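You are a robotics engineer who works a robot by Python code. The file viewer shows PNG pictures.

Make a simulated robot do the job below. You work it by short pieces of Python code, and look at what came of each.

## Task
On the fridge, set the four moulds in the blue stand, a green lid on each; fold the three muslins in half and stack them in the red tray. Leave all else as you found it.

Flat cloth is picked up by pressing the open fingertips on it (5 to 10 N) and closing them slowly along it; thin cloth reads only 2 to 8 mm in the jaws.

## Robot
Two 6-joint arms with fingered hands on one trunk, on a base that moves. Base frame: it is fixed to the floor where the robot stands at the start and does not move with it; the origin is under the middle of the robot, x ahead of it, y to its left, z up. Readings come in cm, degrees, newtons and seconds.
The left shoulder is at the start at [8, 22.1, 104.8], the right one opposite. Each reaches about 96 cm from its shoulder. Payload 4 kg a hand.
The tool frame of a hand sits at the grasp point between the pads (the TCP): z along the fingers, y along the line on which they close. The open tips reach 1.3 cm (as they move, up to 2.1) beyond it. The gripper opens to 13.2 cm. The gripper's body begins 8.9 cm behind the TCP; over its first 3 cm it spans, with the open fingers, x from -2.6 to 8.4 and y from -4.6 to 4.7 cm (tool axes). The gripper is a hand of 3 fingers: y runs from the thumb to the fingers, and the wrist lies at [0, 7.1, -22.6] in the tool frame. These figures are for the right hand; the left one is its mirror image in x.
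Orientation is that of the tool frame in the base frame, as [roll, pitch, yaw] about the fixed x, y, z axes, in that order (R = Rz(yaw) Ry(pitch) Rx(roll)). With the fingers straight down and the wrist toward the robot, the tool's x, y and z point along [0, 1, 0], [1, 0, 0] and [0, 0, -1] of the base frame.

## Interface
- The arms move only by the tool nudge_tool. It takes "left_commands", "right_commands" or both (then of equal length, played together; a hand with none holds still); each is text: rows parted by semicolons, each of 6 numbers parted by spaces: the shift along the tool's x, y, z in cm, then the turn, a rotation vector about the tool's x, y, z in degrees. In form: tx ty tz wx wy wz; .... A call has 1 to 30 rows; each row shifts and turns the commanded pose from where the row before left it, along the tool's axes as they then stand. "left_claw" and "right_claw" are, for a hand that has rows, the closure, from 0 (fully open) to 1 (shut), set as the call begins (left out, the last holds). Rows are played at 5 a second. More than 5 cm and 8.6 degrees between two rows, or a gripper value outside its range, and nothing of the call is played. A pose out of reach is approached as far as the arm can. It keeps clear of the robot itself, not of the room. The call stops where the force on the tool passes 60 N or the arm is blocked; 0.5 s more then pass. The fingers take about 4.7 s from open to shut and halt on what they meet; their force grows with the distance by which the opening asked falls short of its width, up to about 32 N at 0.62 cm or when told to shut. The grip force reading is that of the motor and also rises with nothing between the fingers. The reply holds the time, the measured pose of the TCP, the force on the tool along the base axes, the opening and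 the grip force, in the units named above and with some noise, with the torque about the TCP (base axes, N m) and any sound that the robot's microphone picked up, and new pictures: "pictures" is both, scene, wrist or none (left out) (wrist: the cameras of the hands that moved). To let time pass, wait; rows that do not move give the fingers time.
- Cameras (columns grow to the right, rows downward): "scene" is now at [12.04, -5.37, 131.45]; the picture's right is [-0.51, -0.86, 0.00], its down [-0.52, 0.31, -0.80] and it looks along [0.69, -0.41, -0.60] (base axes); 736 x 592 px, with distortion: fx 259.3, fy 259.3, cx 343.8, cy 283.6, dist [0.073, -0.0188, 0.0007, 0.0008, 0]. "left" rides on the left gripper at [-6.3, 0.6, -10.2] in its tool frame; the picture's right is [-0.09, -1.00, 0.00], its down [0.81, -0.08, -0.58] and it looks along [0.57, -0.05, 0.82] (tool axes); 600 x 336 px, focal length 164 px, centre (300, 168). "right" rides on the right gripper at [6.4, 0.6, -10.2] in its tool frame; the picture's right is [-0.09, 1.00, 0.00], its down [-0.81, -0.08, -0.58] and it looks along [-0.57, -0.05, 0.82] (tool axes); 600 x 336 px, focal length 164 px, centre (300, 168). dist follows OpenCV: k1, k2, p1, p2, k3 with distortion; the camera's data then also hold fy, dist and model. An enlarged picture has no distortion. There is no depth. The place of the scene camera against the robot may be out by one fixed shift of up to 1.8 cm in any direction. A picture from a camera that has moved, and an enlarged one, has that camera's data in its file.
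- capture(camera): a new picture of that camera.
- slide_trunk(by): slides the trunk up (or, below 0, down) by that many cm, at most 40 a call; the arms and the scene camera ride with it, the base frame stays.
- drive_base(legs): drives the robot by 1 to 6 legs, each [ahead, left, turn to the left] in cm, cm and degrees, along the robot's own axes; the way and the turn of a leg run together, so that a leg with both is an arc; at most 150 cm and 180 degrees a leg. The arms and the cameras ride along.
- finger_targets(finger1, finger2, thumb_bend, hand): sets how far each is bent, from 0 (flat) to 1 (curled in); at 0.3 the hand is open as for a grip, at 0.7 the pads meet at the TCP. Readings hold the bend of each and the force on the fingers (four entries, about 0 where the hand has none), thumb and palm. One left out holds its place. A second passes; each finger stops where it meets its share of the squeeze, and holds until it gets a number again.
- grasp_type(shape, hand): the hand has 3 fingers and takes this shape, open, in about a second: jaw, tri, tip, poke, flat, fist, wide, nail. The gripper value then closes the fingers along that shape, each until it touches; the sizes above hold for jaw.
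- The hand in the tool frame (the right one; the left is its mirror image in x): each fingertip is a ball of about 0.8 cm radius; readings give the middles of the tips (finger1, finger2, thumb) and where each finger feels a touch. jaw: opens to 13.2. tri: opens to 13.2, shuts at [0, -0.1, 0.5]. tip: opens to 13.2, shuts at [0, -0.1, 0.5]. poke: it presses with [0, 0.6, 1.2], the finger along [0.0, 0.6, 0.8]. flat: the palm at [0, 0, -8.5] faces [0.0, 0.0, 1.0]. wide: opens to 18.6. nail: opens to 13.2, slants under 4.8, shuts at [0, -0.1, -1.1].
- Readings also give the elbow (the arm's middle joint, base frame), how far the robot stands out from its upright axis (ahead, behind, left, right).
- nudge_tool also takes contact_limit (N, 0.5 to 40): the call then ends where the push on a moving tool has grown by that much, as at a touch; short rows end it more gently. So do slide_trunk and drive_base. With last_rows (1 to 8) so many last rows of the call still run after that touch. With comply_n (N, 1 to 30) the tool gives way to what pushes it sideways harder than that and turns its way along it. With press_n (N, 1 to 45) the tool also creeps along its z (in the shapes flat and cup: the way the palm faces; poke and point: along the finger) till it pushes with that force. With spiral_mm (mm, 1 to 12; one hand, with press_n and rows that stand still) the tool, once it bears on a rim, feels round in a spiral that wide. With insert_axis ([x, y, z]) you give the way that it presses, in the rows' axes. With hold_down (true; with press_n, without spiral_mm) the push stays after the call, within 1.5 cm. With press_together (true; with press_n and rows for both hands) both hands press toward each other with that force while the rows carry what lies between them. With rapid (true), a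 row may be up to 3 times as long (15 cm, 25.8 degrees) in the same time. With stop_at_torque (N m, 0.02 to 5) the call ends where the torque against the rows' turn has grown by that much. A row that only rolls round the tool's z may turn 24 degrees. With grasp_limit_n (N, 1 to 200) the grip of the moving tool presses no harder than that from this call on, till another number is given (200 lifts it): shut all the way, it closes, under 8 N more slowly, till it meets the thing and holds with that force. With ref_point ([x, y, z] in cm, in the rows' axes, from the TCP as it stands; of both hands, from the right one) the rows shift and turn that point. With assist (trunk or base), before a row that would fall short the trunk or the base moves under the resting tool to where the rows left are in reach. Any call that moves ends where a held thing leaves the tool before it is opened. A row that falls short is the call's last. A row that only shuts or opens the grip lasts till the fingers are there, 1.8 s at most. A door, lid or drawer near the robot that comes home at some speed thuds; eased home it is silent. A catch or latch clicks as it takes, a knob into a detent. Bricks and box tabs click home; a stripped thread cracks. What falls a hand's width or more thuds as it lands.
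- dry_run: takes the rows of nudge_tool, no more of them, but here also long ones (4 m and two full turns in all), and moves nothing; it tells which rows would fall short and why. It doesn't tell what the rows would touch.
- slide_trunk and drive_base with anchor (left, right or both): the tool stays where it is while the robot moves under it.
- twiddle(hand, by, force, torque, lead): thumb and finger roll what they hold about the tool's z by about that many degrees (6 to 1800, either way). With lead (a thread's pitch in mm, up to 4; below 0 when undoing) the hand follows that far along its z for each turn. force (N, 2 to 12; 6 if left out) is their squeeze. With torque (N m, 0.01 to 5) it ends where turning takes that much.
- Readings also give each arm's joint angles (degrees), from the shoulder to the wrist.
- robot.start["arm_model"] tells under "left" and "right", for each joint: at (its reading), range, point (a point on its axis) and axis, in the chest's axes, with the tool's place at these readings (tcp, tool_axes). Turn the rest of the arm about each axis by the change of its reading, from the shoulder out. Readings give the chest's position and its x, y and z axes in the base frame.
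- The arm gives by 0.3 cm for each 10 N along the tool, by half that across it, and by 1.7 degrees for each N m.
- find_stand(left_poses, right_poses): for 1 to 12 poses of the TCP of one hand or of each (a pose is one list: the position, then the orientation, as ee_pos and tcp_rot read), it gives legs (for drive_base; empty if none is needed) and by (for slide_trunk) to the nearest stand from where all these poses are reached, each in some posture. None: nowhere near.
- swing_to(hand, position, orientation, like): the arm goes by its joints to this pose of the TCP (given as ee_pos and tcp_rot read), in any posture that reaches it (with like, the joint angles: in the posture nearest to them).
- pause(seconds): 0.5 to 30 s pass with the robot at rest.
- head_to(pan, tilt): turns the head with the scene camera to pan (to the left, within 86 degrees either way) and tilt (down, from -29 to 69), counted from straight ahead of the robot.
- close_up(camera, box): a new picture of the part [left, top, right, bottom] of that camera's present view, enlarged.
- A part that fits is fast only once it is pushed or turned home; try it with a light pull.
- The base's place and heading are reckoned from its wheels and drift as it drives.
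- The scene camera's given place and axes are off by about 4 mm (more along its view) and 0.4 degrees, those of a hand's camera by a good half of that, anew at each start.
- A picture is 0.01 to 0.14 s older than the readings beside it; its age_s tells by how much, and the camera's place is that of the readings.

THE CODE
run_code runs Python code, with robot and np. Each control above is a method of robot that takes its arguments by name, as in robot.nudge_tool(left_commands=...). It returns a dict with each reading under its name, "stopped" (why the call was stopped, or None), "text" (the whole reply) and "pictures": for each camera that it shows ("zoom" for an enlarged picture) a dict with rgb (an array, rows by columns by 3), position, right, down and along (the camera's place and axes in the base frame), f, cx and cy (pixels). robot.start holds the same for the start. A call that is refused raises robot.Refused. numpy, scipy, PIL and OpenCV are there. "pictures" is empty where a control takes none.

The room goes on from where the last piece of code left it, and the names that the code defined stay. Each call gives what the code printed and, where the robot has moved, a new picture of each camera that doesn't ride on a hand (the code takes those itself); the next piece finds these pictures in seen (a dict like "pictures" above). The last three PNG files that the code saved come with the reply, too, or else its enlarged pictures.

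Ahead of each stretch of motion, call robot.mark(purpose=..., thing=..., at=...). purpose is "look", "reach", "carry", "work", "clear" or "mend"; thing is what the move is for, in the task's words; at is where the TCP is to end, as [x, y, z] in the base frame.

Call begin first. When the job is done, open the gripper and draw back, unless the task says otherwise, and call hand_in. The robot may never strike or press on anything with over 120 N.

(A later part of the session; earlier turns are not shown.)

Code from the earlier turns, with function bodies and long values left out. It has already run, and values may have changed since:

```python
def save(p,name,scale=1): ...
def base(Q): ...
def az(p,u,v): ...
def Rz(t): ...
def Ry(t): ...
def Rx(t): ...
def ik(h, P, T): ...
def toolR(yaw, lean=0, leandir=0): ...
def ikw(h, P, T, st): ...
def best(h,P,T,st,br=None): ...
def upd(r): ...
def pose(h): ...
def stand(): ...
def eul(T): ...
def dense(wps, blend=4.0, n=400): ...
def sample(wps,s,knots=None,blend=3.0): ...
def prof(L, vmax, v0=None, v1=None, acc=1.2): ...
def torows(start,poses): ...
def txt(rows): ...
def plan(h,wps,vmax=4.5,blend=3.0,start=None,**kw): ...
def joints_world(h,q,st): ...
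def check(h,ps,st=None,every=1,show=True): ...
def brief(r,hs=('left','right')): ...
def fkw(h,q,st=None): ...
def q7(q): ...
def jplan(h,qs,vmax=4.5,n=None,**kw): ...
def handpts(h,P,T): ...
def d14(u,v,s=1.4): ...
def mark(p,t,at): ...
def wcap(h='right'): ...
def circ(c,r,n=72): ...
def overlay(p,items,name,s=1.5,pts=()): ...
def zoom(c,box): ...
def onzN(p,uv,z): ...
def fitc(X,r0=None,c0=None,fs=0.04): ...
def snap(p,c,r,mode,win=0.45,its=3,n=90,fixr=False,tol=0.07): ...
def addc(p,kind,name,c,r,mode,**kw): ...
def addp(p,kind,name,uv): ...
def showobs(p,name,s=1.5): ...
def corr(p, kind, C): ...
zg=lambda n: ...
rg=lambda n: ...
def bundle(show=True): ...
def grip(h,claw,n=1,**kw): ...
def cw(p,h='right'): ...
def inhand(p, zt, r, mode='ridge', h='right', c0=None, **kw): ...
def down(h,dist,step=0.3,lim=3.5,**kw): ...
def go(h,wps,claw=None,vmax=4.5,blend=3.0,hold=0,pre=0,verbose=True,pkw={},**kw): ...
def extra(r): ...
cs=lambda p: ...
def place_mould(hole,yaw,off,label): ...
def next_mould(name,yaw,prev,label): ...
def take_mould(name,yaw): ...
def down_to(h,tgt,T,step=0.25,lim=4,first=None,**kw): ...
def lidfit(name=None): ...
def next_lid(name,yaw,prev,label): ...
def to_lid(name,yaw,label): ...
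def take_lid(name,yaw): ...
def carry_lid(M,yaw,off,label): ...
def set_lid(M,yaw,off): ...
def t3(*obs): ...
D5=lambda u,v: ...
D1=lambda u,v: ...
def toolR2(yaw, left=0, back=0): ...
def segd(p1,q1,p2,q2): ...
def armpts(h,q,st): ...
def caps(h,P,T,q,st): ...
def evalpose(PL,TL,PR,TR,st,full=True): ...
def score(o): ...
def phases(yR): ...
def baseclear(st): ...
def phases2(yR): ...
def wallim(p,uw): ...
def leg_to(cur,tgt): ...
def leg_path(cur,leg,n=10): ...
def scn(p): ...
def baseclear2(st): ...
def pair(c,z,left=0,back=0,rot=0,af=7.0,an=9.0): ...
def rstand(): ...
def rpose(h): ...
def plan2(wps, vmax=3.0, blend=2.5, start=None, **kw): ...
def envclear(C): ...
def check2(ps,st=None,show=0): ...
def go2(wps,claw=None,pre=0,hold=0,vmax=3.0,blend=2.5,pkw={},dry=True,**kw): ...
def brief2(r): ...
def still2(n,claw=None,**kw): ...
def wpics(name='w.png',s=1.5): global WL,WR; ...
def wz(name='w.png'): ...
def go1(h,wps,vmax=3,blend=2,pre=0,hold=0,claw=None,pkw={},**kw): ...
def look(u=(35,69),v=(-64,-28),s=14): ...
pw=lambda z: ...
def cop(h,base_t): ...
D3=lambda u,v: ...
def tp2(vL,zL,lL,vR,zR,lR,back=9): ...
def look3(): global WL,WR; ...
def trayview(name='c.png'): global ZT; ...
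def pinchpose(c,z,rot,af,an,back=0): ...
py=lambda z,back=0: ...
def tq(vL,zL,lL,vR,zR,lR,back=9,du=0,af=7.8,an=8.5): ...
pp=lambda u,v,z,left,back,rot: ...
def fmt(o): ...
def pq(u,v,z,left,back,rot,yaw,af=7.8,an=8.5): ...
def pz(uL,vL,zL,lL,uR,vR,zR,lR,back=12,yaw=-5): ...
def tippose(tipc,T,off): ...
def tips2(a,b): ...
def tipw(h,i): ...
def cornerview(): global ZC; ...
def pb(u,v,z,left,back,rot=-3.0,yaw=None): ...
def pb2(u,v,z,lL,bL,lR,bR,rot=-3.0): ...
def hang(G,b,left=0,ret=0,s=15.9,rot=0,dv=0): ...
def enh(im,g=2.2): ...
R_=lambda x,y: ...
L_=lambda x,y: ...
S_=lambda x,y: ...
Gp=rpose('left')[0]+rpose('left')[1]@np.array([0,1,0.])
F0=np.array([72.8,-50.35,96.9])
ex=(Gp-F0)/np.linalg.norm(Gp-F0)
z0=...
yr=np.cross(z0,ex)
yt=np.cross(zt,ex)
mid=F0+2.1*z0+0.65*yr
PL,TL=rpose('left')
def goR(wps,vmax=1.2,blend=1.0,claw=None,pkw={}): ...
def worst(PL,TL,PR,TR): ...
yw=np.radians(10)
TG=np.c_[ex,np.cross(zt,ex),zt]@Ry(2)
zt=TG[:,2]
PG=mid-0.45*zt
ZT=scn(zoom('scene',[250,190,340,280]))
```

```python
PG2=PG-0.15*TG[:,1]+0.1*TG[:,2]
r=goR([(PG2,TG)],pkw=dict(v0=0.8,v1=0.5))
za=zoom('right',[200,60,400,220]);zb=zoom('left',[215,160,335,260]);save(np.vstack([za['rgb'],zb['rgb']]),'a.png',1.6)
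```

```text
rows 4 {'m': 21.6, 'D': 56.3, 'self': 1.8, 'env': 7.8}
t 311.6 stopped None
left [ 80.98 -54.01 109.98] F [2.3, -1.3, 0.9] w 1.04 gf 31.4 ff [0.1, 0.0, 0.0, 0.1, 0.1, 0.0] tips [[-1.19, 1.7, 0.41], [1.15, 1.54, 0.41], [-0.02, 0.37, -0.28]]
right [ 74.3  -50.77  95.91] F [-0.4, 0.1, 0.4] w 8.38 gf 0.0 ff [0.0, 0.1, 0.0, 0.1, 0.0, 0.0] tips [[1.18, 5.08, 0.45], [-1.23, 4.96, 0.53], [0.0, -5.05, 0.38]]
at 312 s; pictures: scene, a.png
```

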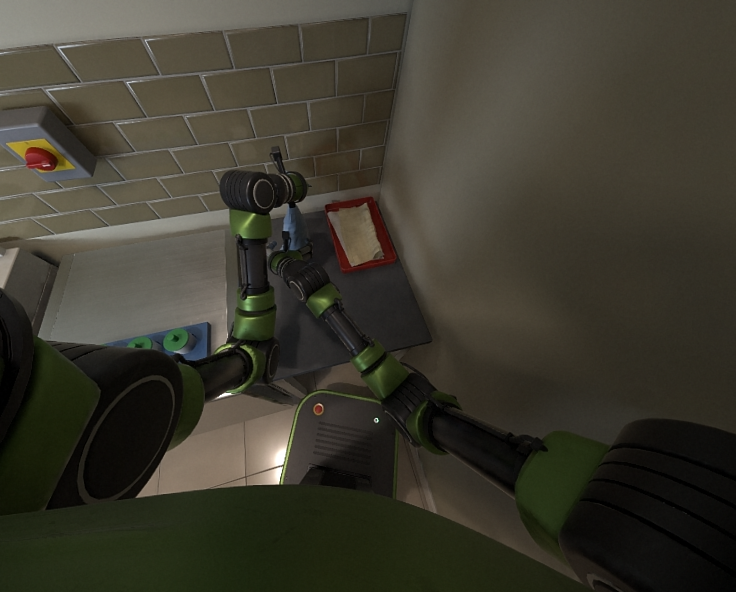

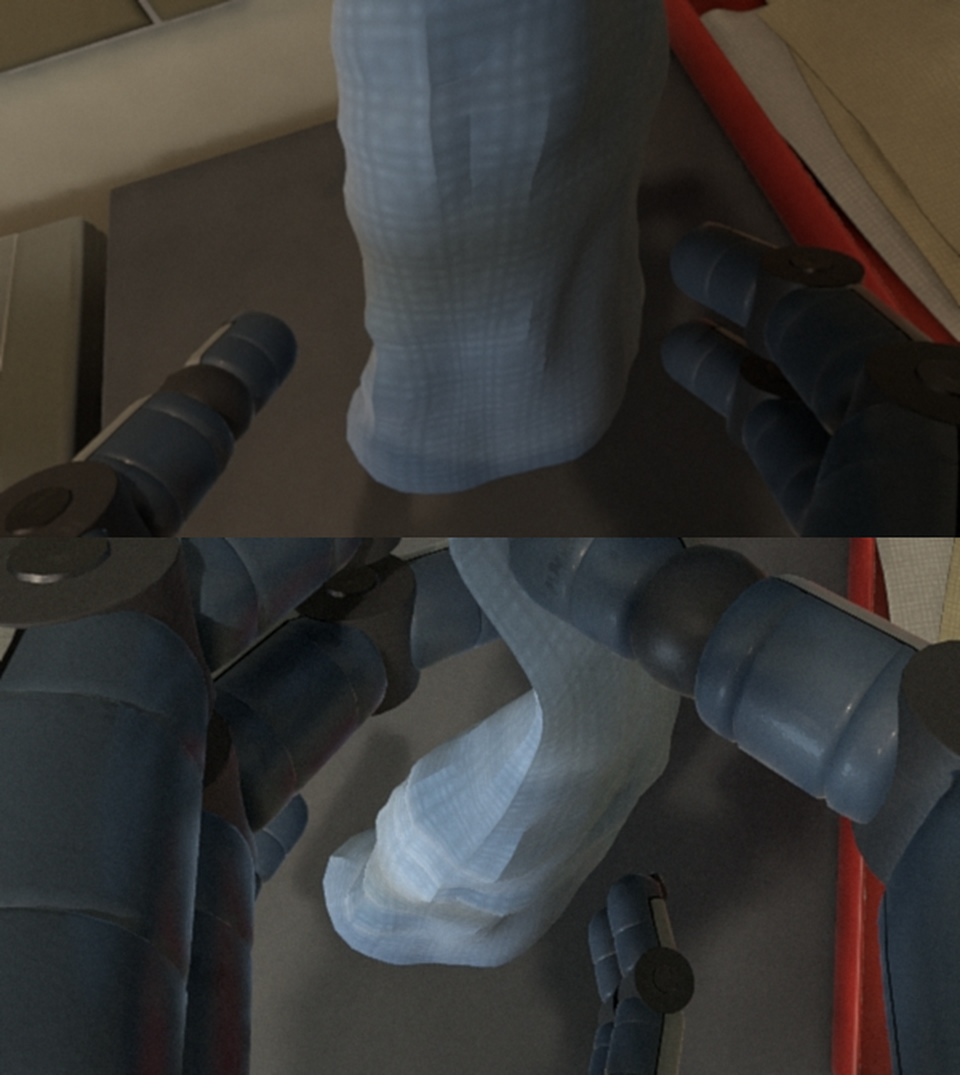

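```python
r=upd(robot.nudge_tool(right_commands=txt(np.zeros((8,6))),right_claw=1.0));brief2(r)
wpics('a.png',1.4)
za=zoom('right',[200,60,400,220]);zb=zoom('left',[215,160,335,260]);save(np.vstack([za['rgb'],zb['rgb']]),'b.png',1.6)
ZT=scn(zoom('scene',[250,190,340,280]));save(ZT['rgb'],'c.png',1.3)
```

```text
t 316.7 stopped None
left [ 81.01 -54.03 110.06] F [1.6, -1.1, 0.5] w 1.04 gf 31.6 ff [0.1, 0.0, 0.0, 0.0, 0.0, 0.1] tips [[-1.19, 1.7, 0.41], [1.15, 1.54, 0.41], [-0.02, 0.37, -0.28]]
right [ 74.28 -50.78  95.91] F [-0.3, 0.1, 0.8] w 0.0 gf 32.2 ff [0.1, 0.0, 0.0, 0.0, 0.0, 0.1] tips [[1.19, 0.45, 0.66], [-1.17, 0.52, 0.64], [0.0, -0.6, 0.52]]
EXTRA {'right_mean force': [-0.4, 0.23, 0.47]}
at 317 s; pictures: scene, a.png, b.png, c.png
```

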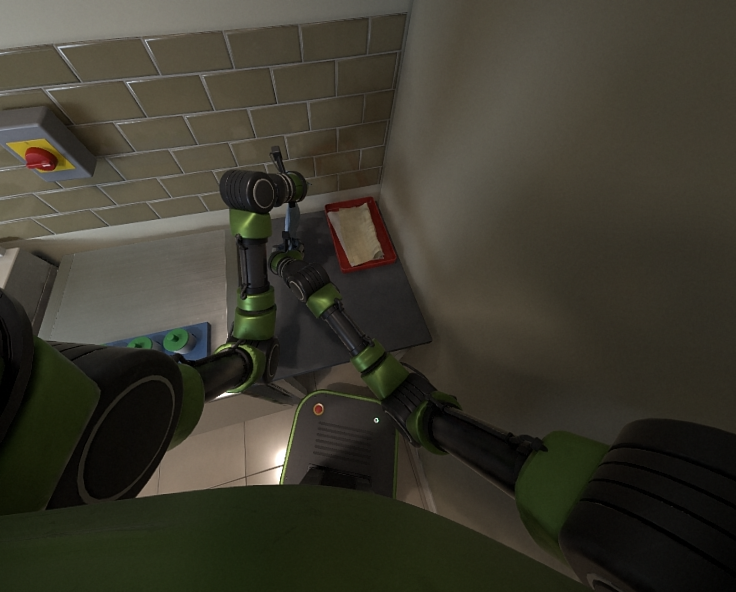

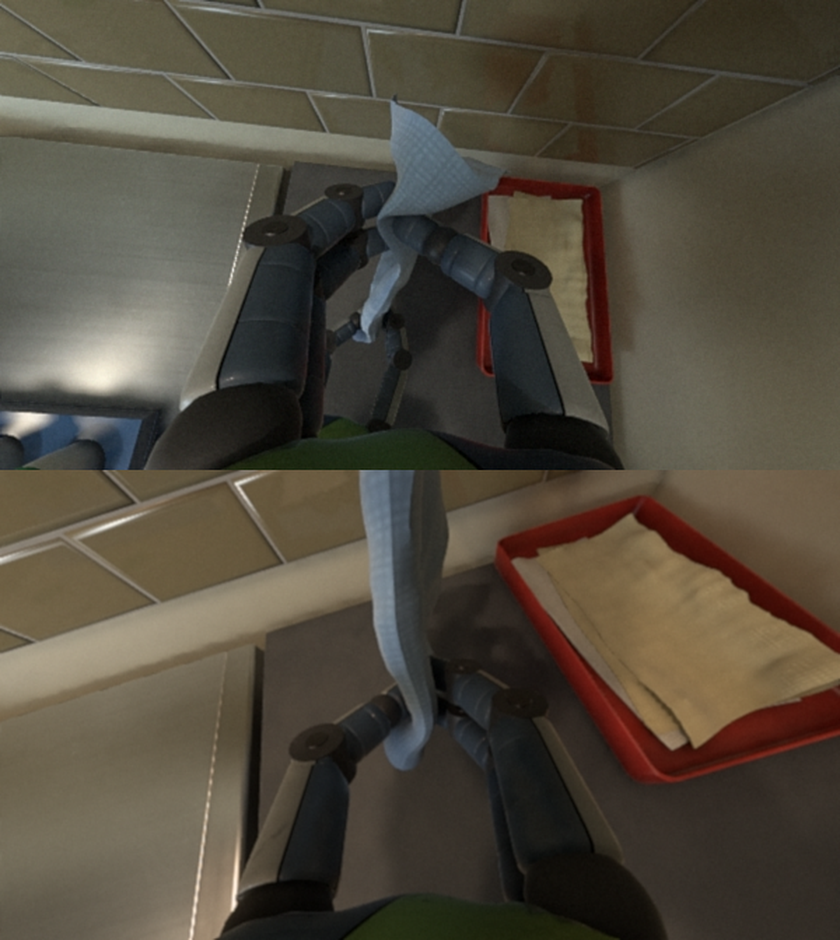

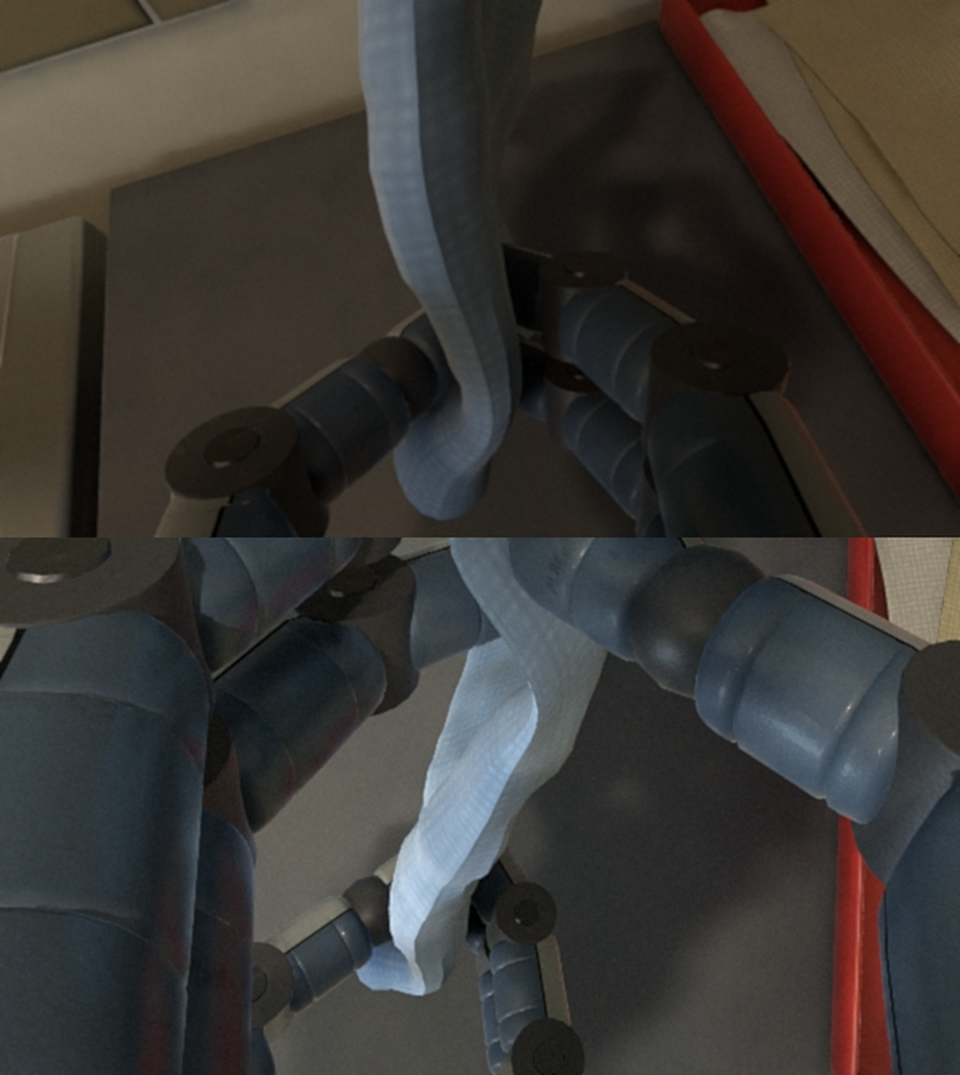

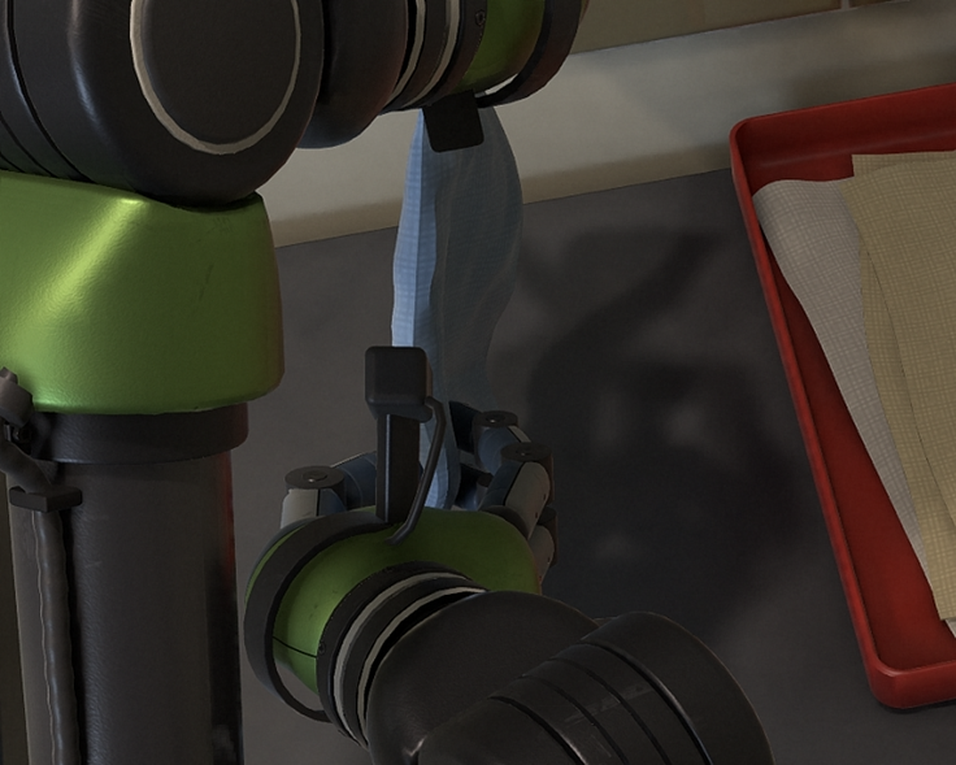

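```python
OL=np.array([0,1.0,0.1]);OR=np.array([0,0,0.55]);DS=15.7
def pin(h):
    P,T=rpose(h);return P+T@(OL if h=='left' else OR)
print(pin('left').round(2),pin('right').round(2),np.linalg.norm(pin('left')-pin('right')))
def hold2(u,v,z,rot,tilt,lL,bL,lR,bR,yaw=None,d=None):
    # centre of the two pinch points; tilt: far end higher (deg)
    d=d or DS;yaw=rot if yaw is None else yaw
    e=Rz(rot)@np.array([np.cos(np.radians(tilt)),0,np.sin(np.radians(tilt))]);C=np.array([u,v,z])
    TL=Rz(yaw)@toolR2(90,lL,bL);TR=Rz(yaw)@toolR2(-90,lR,bR)
    return C+e*d/2-TL@OL,TL,C-e*d/2-TR@OR,TR
W=[hold2(78.4,-54.5,103,-8,45,2,35,2,43,yaw=-3),hold2(79.2,-59.5,102.5,-2,25,4,23,4,28),hold2(79.9,-67.2,101,4,7,6,12,6,15)]
mark('carry','blue muslin',base(np.array([72,-76,89.5])))
a,b,ps=plan2(W,1.6,2.5,v0=0.7,v1=0.6);s=check2(ps,show=2)
print([round(float(np.linalg.norm(p[0]+p[1]@OL-p[2]-p[3]@OR)),2) for p in ps])
```

```text
[ 81.09 -53.03 109.99] [ 74.74 -50.88  95.63] 15.849122428998552
0 [ 81.2 -54.2 110. ] [ 74.2 -51.   96. ] m 22 D 56.0 self 3.4 env 7.8
2 [ 81.9 -54.8 109.6] [ 73.7 -51.7  96.5] m 25 D 54.9 self 3.4 env 7.8
4 [ 82.7 -55.4 109.2] [ 73.2 -52.5  97.1] m 26 D 54.0 self 3.5 env 7.8
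6 [ 83.4 -56.  108.8] [ 72.8 -53.3  97.6] m 25 D 53.5 self 3.5 env 7.8
8 [ 84.2 -57.  108.2] [ 72.4 -54.7  98.2] m 24 D 53.2 self 3.4 env 7.8
10 [ 85.  -58.6 107.3] [ 72.2 -56.5  98.8] m 24 D 53.3 self 3.3 env 7.8
12 [ 85.9 -60.2 106.3] [ 72.  -58.5  99.4] m 24 D 53.6 self 3.3 env 7.8
14 [ 86.5 -62.2 105.1] [ 71.9 -61.1  99.9] m 24 D 54.5 self 3.2 env 6.3
16 [ 87.1 -64.7 103.8] [ 71.9 -64.1 100.2] m 17 D 57.1 self 2.8 env 5.1
18 [ 87.6 -67.2 102.4] [ 72.  -67.1 100.5] m 11 D 59.8 self 2.7 env 3.8
19 [ 87.7 -67.6 102.2] [ 72.  -67.7 100.6] m 10 D 60.4 self 2.7 env 3.6
rows 20 {'m': 10.0, 'D': 60.4, 'self': 2.7, 'env': 3.6}
[15.78, 15.66, 15.57, 15.52, 15.51, 15.53, 15.57, 15.57, 15.53, 15.47, 15.45, 15.48, 15.53, 15.55, 15.54, 15.5, 15.49, 15.54, 15.65, 15.7]
at 317 s; pictures: none, as the robot has not moved
```

```python
r=go2(W,vmax=1.6,blend=2.5,pkw=dict(v0=0.7,v1=0.6))
look3();ZT=scn(zoom('scene',[300,180,410,300]));save(ZT['rgb'],'c.png',1.5)
```

```text
rows 20 {'m': 10.0, 'D': 60.4, 'self': 2.7, 'env': 3.6}
t 321.3 stopped None
left [ 87.69 -67.67 102.14] F [0.9, -0.1, 0.7] w 0.88 gf 32.2 ff [0.0, 0.0, 0.0, 0.0, 0.0, 0.0] tips [[-1.22, 1.52, 0.41], [1.15, 1.54, 0.41], [-0.05, 0.52, -0.35]]
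right [ 72.06 -67.74 100.58] F [1.0, 0.3, -0.1] w 0.0 gf 32.1 ff [0.1, 0.1, 0.0, 0.0, 0.0, 0.1] tips [[1.19, 0.45, 0.66], [-1.17, 0.52, 0.64], [-0.01, -0.39, 0.42]]
at 322 s; pictures: scene, a.png, b.png, c.png
```

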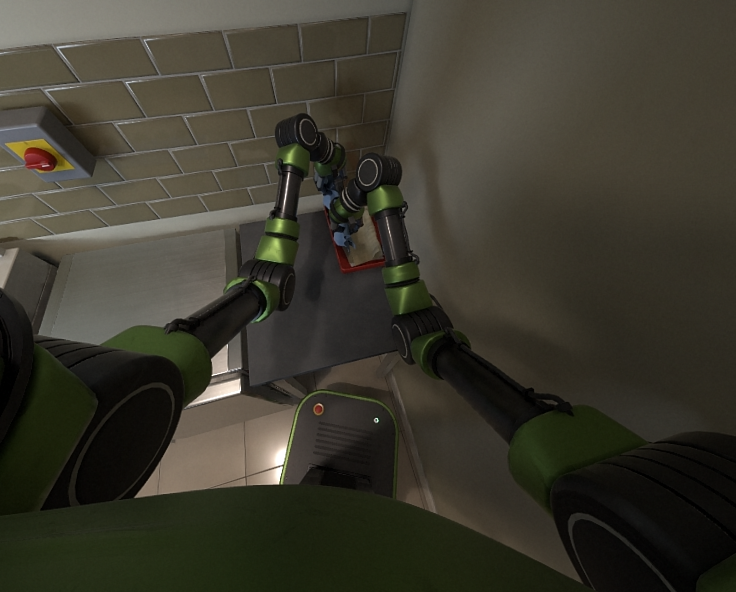

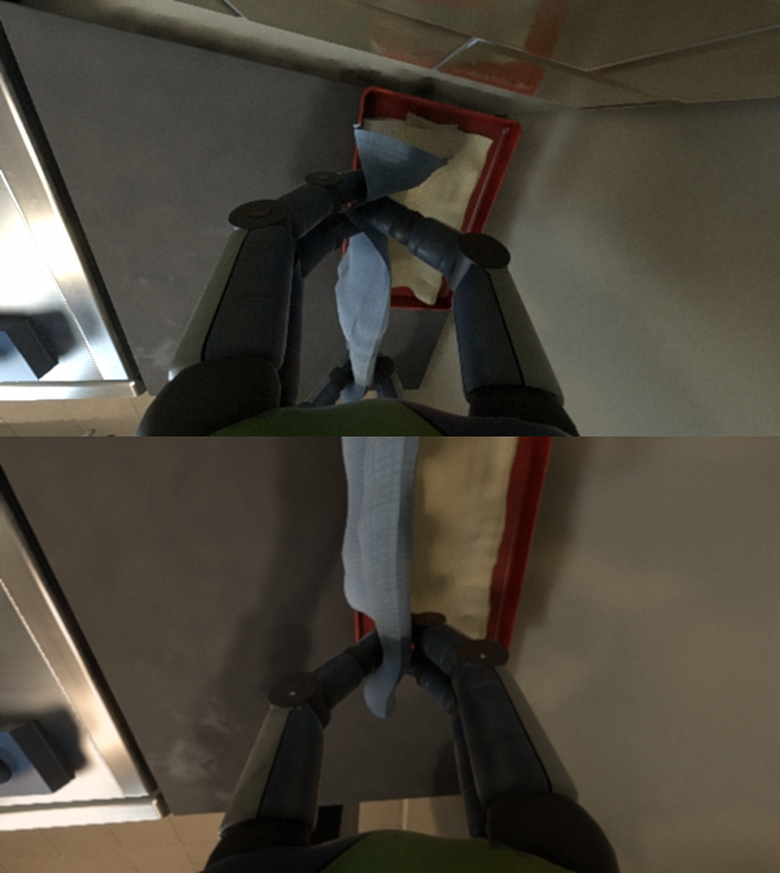

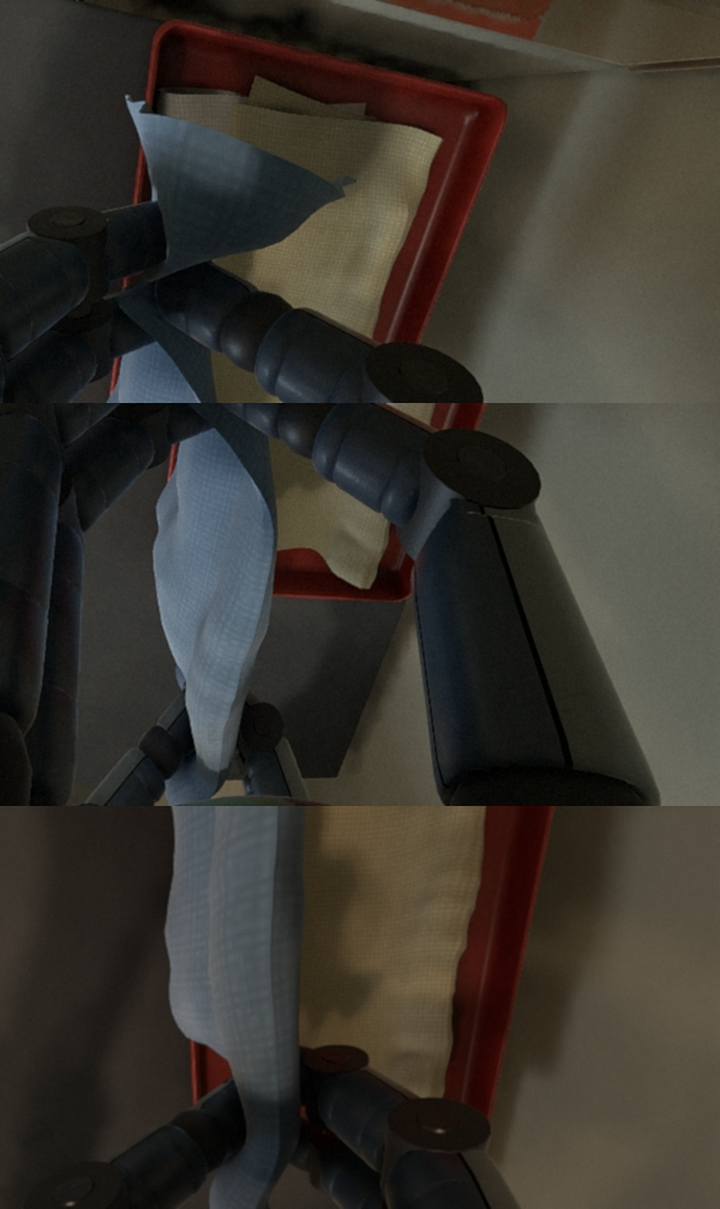

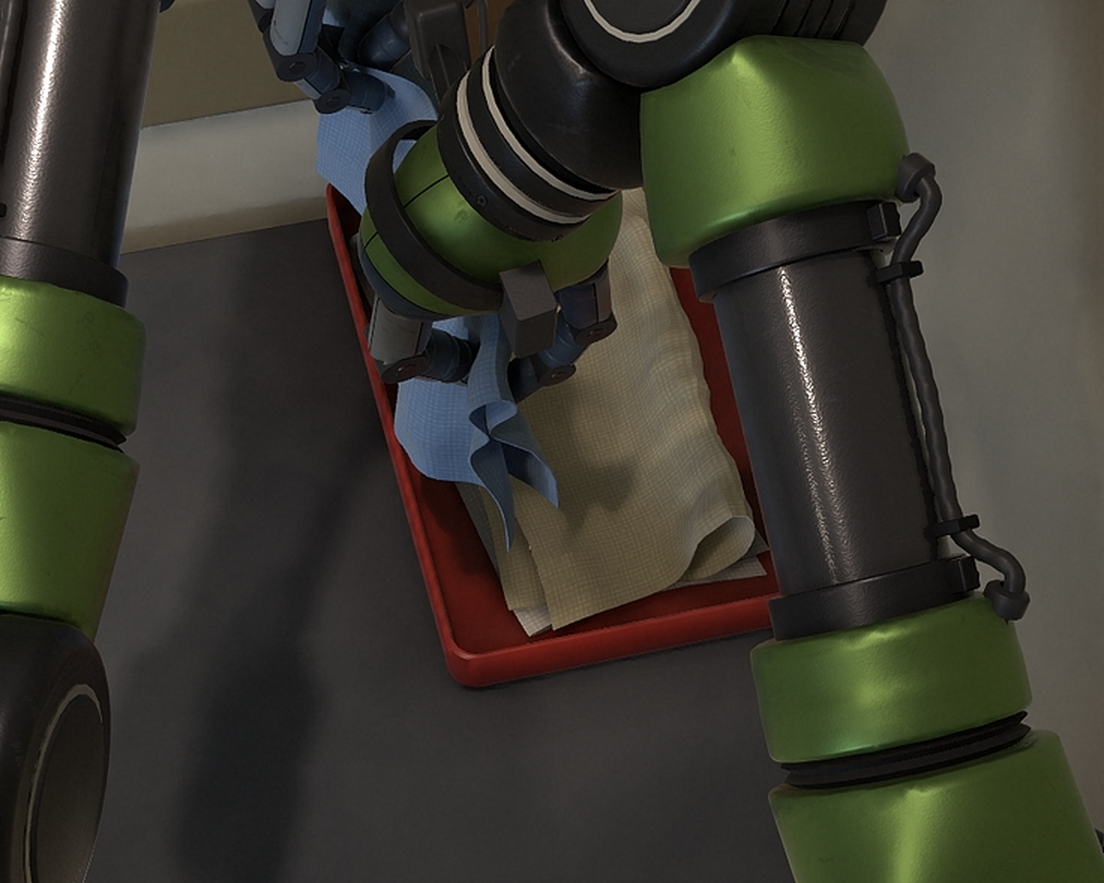

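```python
for v_,l_,b_,z_ in ((-81,26,14,99.5),(-81.5,26,14,99.5),(-81.5,28,14,98),(-82,28,14,98),(-82,28,12,98),(-81.5,24,14,98)):
    print(v_,l_,b_,z_,fmt(evalpose(*hold2(80.0,v_,z_,0,6,l_,b_-2,l_,b_),rstand())))
W=[hold2(80.0,-75,100.6,1,6,17,12,17,15),hold2(80.1,-81.3,99.3,0,6,26,11,26,14)]
a,b,ps=plan2(W,1.6,2.5,v0=0.8,v1=0.5);s=check2(ps,show=2)
```

```text
-81 26 14 99.5 m 7.0 D 65.7 self 2.4 env 2.0
-81.5 26 14 99.5 m 6.9 D 65.9 self 2.4 env 1.5
-81.5 28 14 98 m 9.1 D 66.3 self 2.3 env 1.7
-82 28 14 98 m 9.0 D 66.5 self 2.3 env 1.2
-82 28 12 98 m 8.1 D 67.1 self 2.5 env 1.2
-81.5 24 14 98 m 8.7 D 66.5 self 2.4 env 1.3
0 [ 87.7 -68.4 102.1] [ 72.1 -68.4 100.6] m 10 D 60.4 self 2.6 env 3.6
2 [ 87.7 -71.4 102. ] [ 72.1 -71.1 100.4] m 8 D 61.4 self 2.6 env 3.5
4 [ 87.8 -74.4 101.8] [ 72.1 -73.7 100.3] m 7 D 62.5 self 2.6 env 3.5
6 [ 87.8 -77.3 101.5] [ 72.1 -76.4  99.9] m 7 D 63.8 self 2.6 env 3.3
8 [ 87.9 -80.2 101. ] [ 72.1 -79.2  99.4] m 7 D 65.2 self 2.6 env 3.2
10 [ 87.9 -82.2 100.6] [ 72.2 -81.1  99. ] m 7 D 66.2 self 2.6 env 1.7
rows 11 {'m': 6.9, 'D': 66.2, 'self': 2.6, 'env': 1.7}
at 322 s; pictures: none, as the robot has not moved
```

```python
W=[hold2(80.0,-75,100.6,1,6,17,12,17,15),hold2(80.1,-80.8,99.8,0,6,25,11,25,14),hold2(80.1,-81.4,98.0,0,6,26,10,26,13)]
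r=go2(W,vmax=1.5,blend=1.5,pkw=dict(v0=0.8,v1=0.5))
look3();ZT=scn(zoom('scene',[320,180,420,290]));save(ZT['rgb'],'c.png',1.5)
```

```text
rows 12 {'m': 6.6, 'D': 67.0, 'self': 2.6, 'env': 1.6}
t 324.7 stopped None
left [ 87.86 -82.35  99.35] F [0.1, -0.1, 1.1] w 0.78 gf 32.2 ff [0.1, 0.0, 0.0, 0.1, 0.0, 0.0] tips [[-1.19, 1.43, 0.43], [1.25, 1.43, 0.43], [0.03, 0.42, -0.28]]
right [ 72.07 -81.23  97.65] F [1.9, -0.5, -1.5] w 0.0 gf 31.4 ff [0.0, 0.0, 0.0, 0.0, 0.1, 0.0] tips [[1.19, 0.45, 0.66], [-1.22, 0.43, 0.66], [0.0, -0.46, 0.41]]
at 325 s; pictures: scene, a.png, b.png, c.png
```

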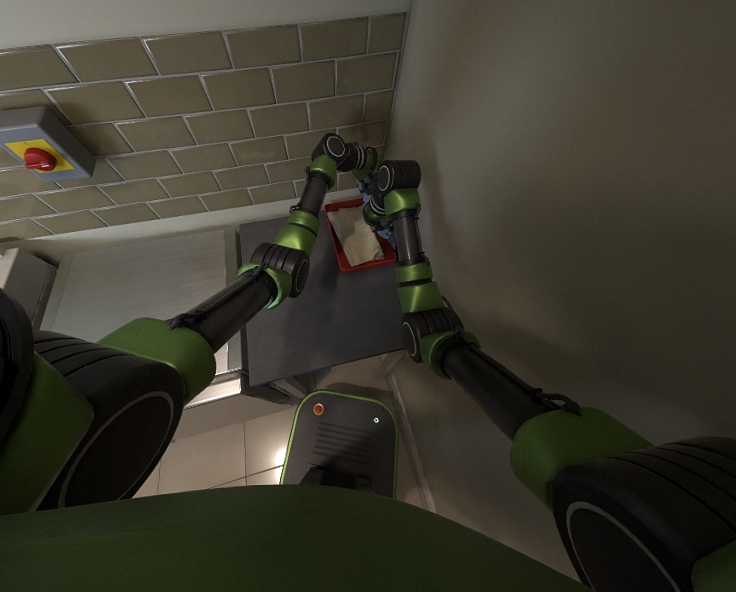

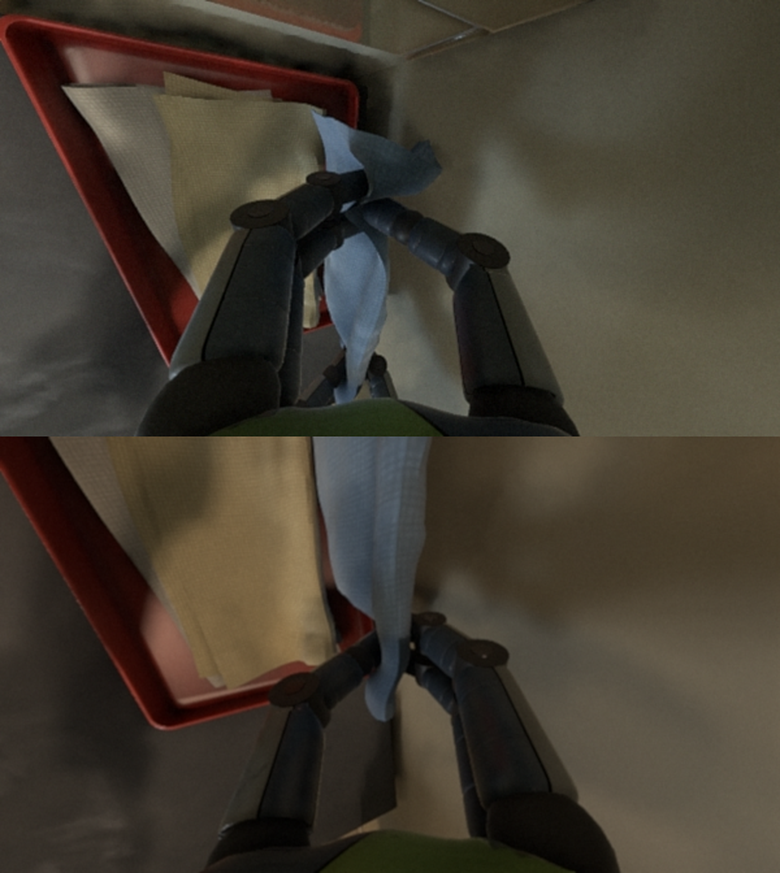

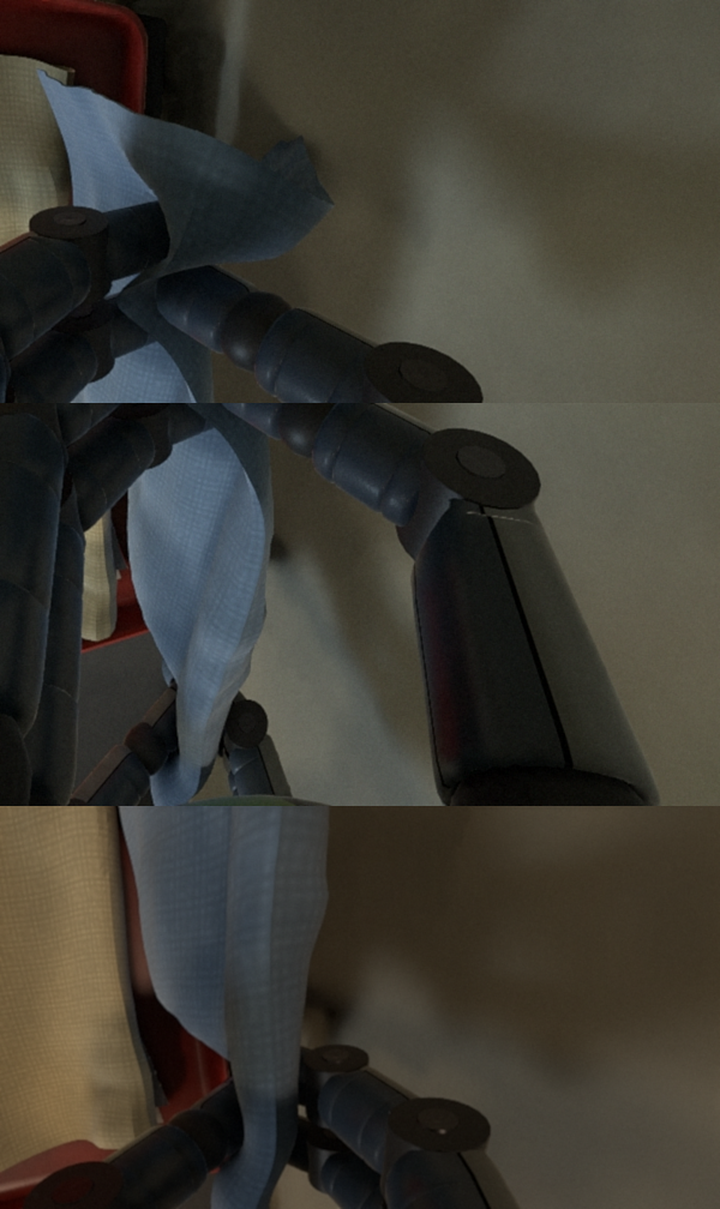

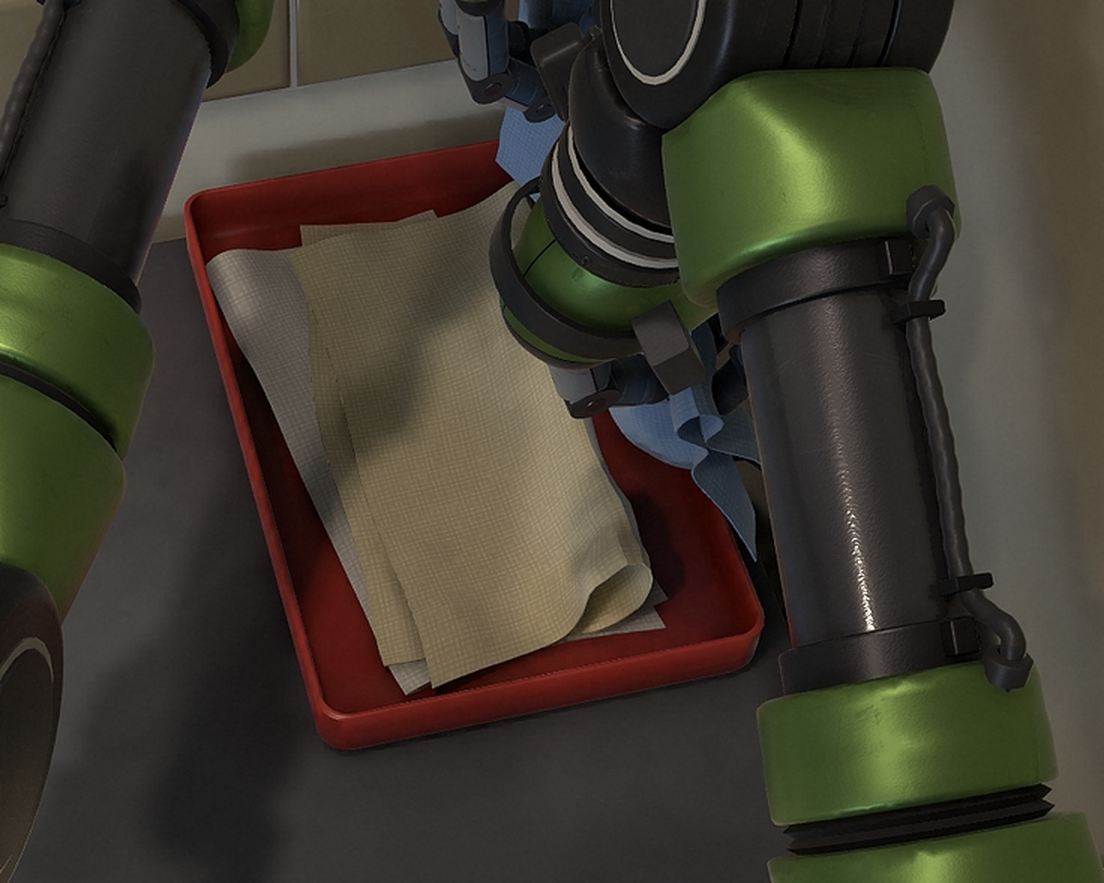

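```python
W=[hold2(80.1,-81.3,96.0,0,6,26,9,26,12),hold2(80.1,-78.4,95.0,-1,6,24,9,24,11),hold2(80.1,-75.3,93.0,-2,5,21,8,21,10)]
r=go2(W,vmax=1.0,blend=0.7,pkw=dict(v0=0.7,v1=0.6))
look3();trayview()
```

```text
rows 10 {'m': 9.3, 'D': 67.7, 'self': 2.6, 'env': 1.6}
t 327.4 stopped None
left [ 87.86 -76.35  94.16] F [0.7, -0.3, 0.6] w 0.78 gf 31.6 ff [0.0, 0.0, 0.0, 0.0, 0.0, 0.0] tips [[-1.19, 1.43, 0.43], [1.25, 1.43, 0.43], [0.03, 0.42, -0.28]]
right [ 72.2  -74.78  92.84] F [0.9, -0.2, -1.9] w 0.0 gf 32.0 ff [0.0, 0.1, 0.0, 0.0, 0.0, 0.0] tips [[1.19, 0.45, 0.66], [-1.22, 0.43, 0.66], [0.0, -0.37, 0.42]]
at 327 s; pictures: scene, a.png, b.png, c.png
```

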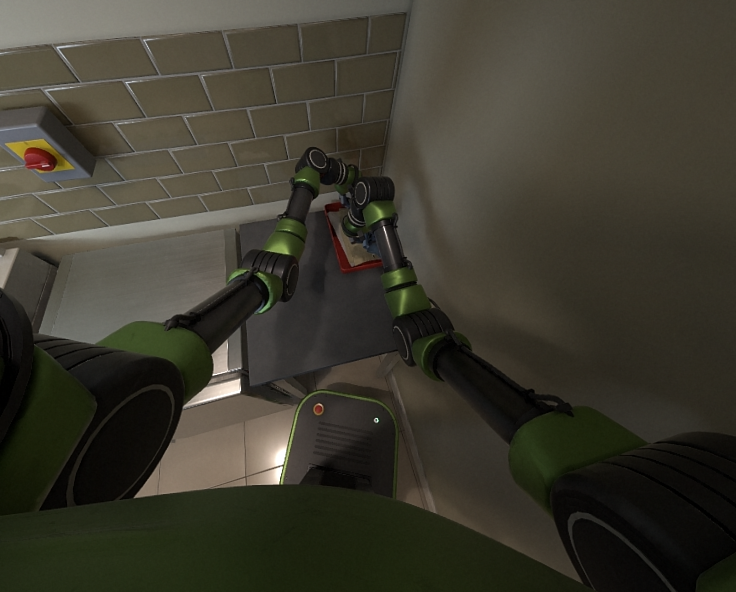

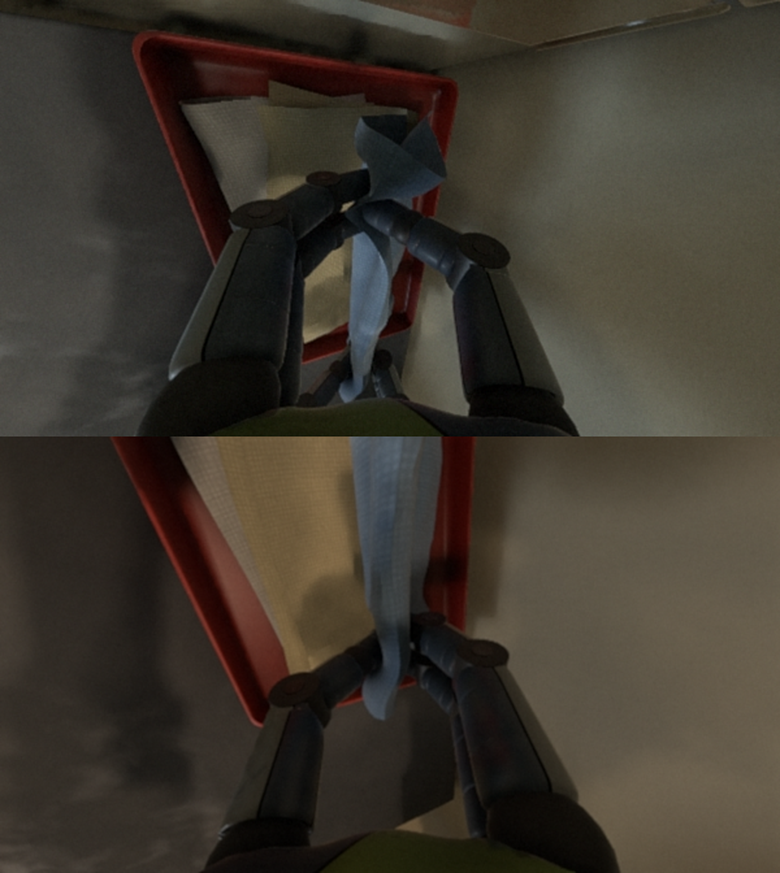

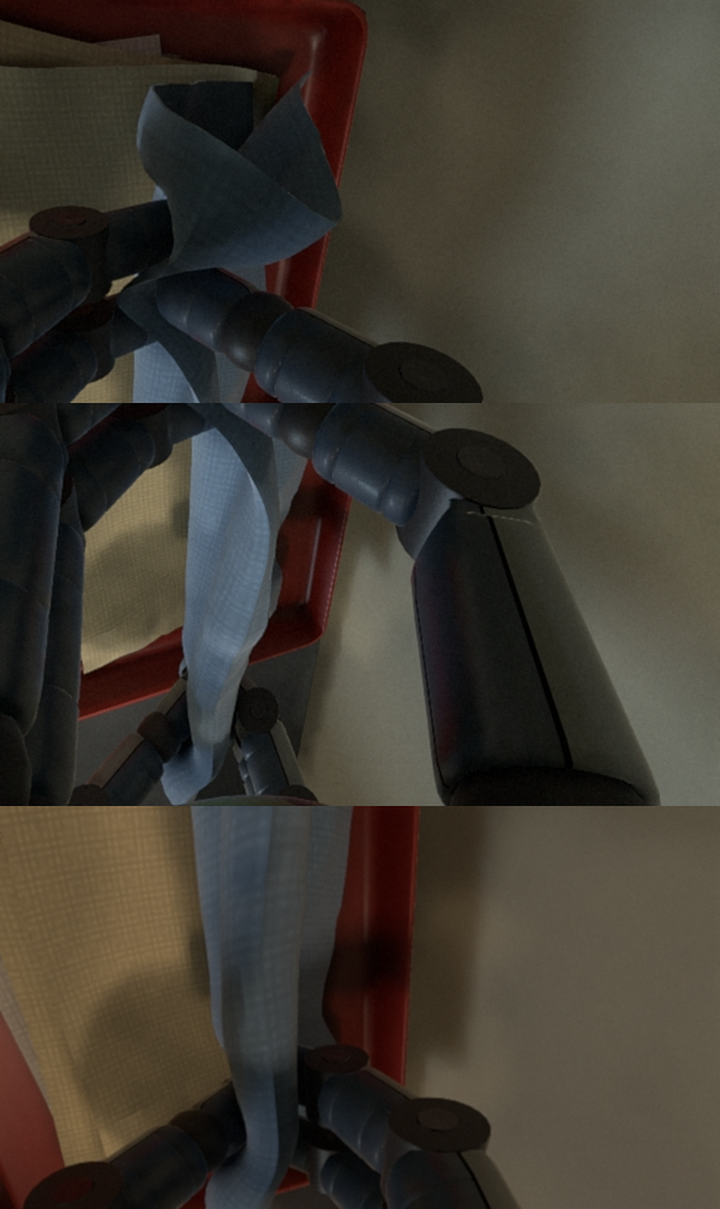

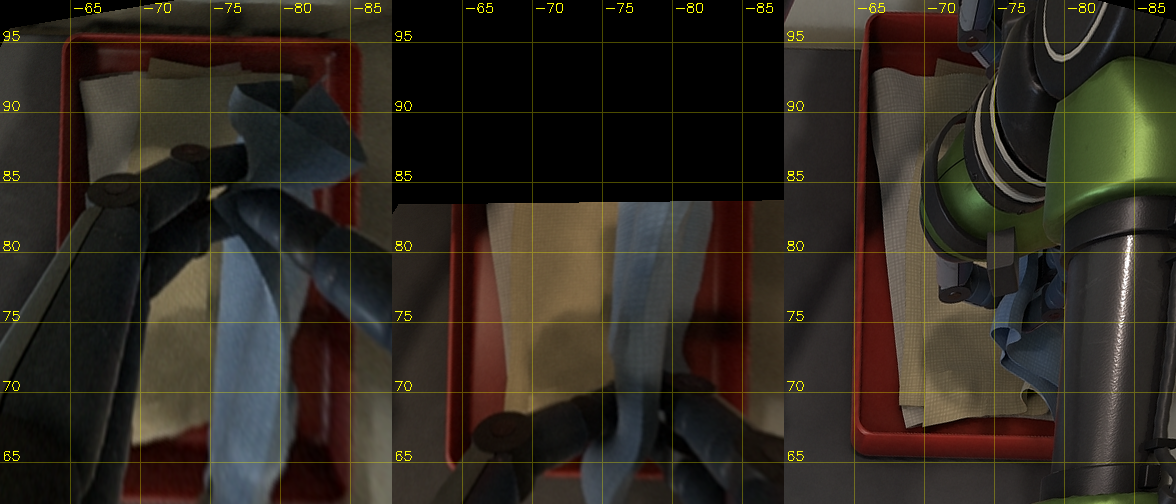

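```python
W=[hold2(80.1,-73.0,91.0,-1.5,4,17,8,17,9),hold2(80.1,-72.0,89.4,-1,2.5,13,8,14,8)]
r=go2(W,vmax=1.0,blend=0.7,pkw=dict(v0=0.7,v1=0.5))
look3();trayview()
```

```text
rows 7 {'m': 16.1, 'D': 67.7, 'self': 2.1, 'env': 2.4}
t 329.4 stopped None
left [ 87.94 -73.11  90.06] F [0.2, -0.2, 1.0] w 0.78 gf 32.3 ff [0.1, 0.1, 0.0, 0.0, 0.1, 0.1] tips [[-1.19, 1.43, 0.43], [1.25, 1.43, 0.43], [0.03, 0.42, -0.28]]
right [ 72.2  -71.75  89.55] F [1.1, -0.4, -1.3] w 0.0 gf 31.6 ff [0.0, 0.0, 0.0, 0.1, 0.0, 0.0] tips [[1.19, 0.45, 0.66], [-1.22, 0.43, 0.66], [0.0, -0.37, 0.42]]
at 329 s; pictures: scene, a.png, b.png, c.png
```

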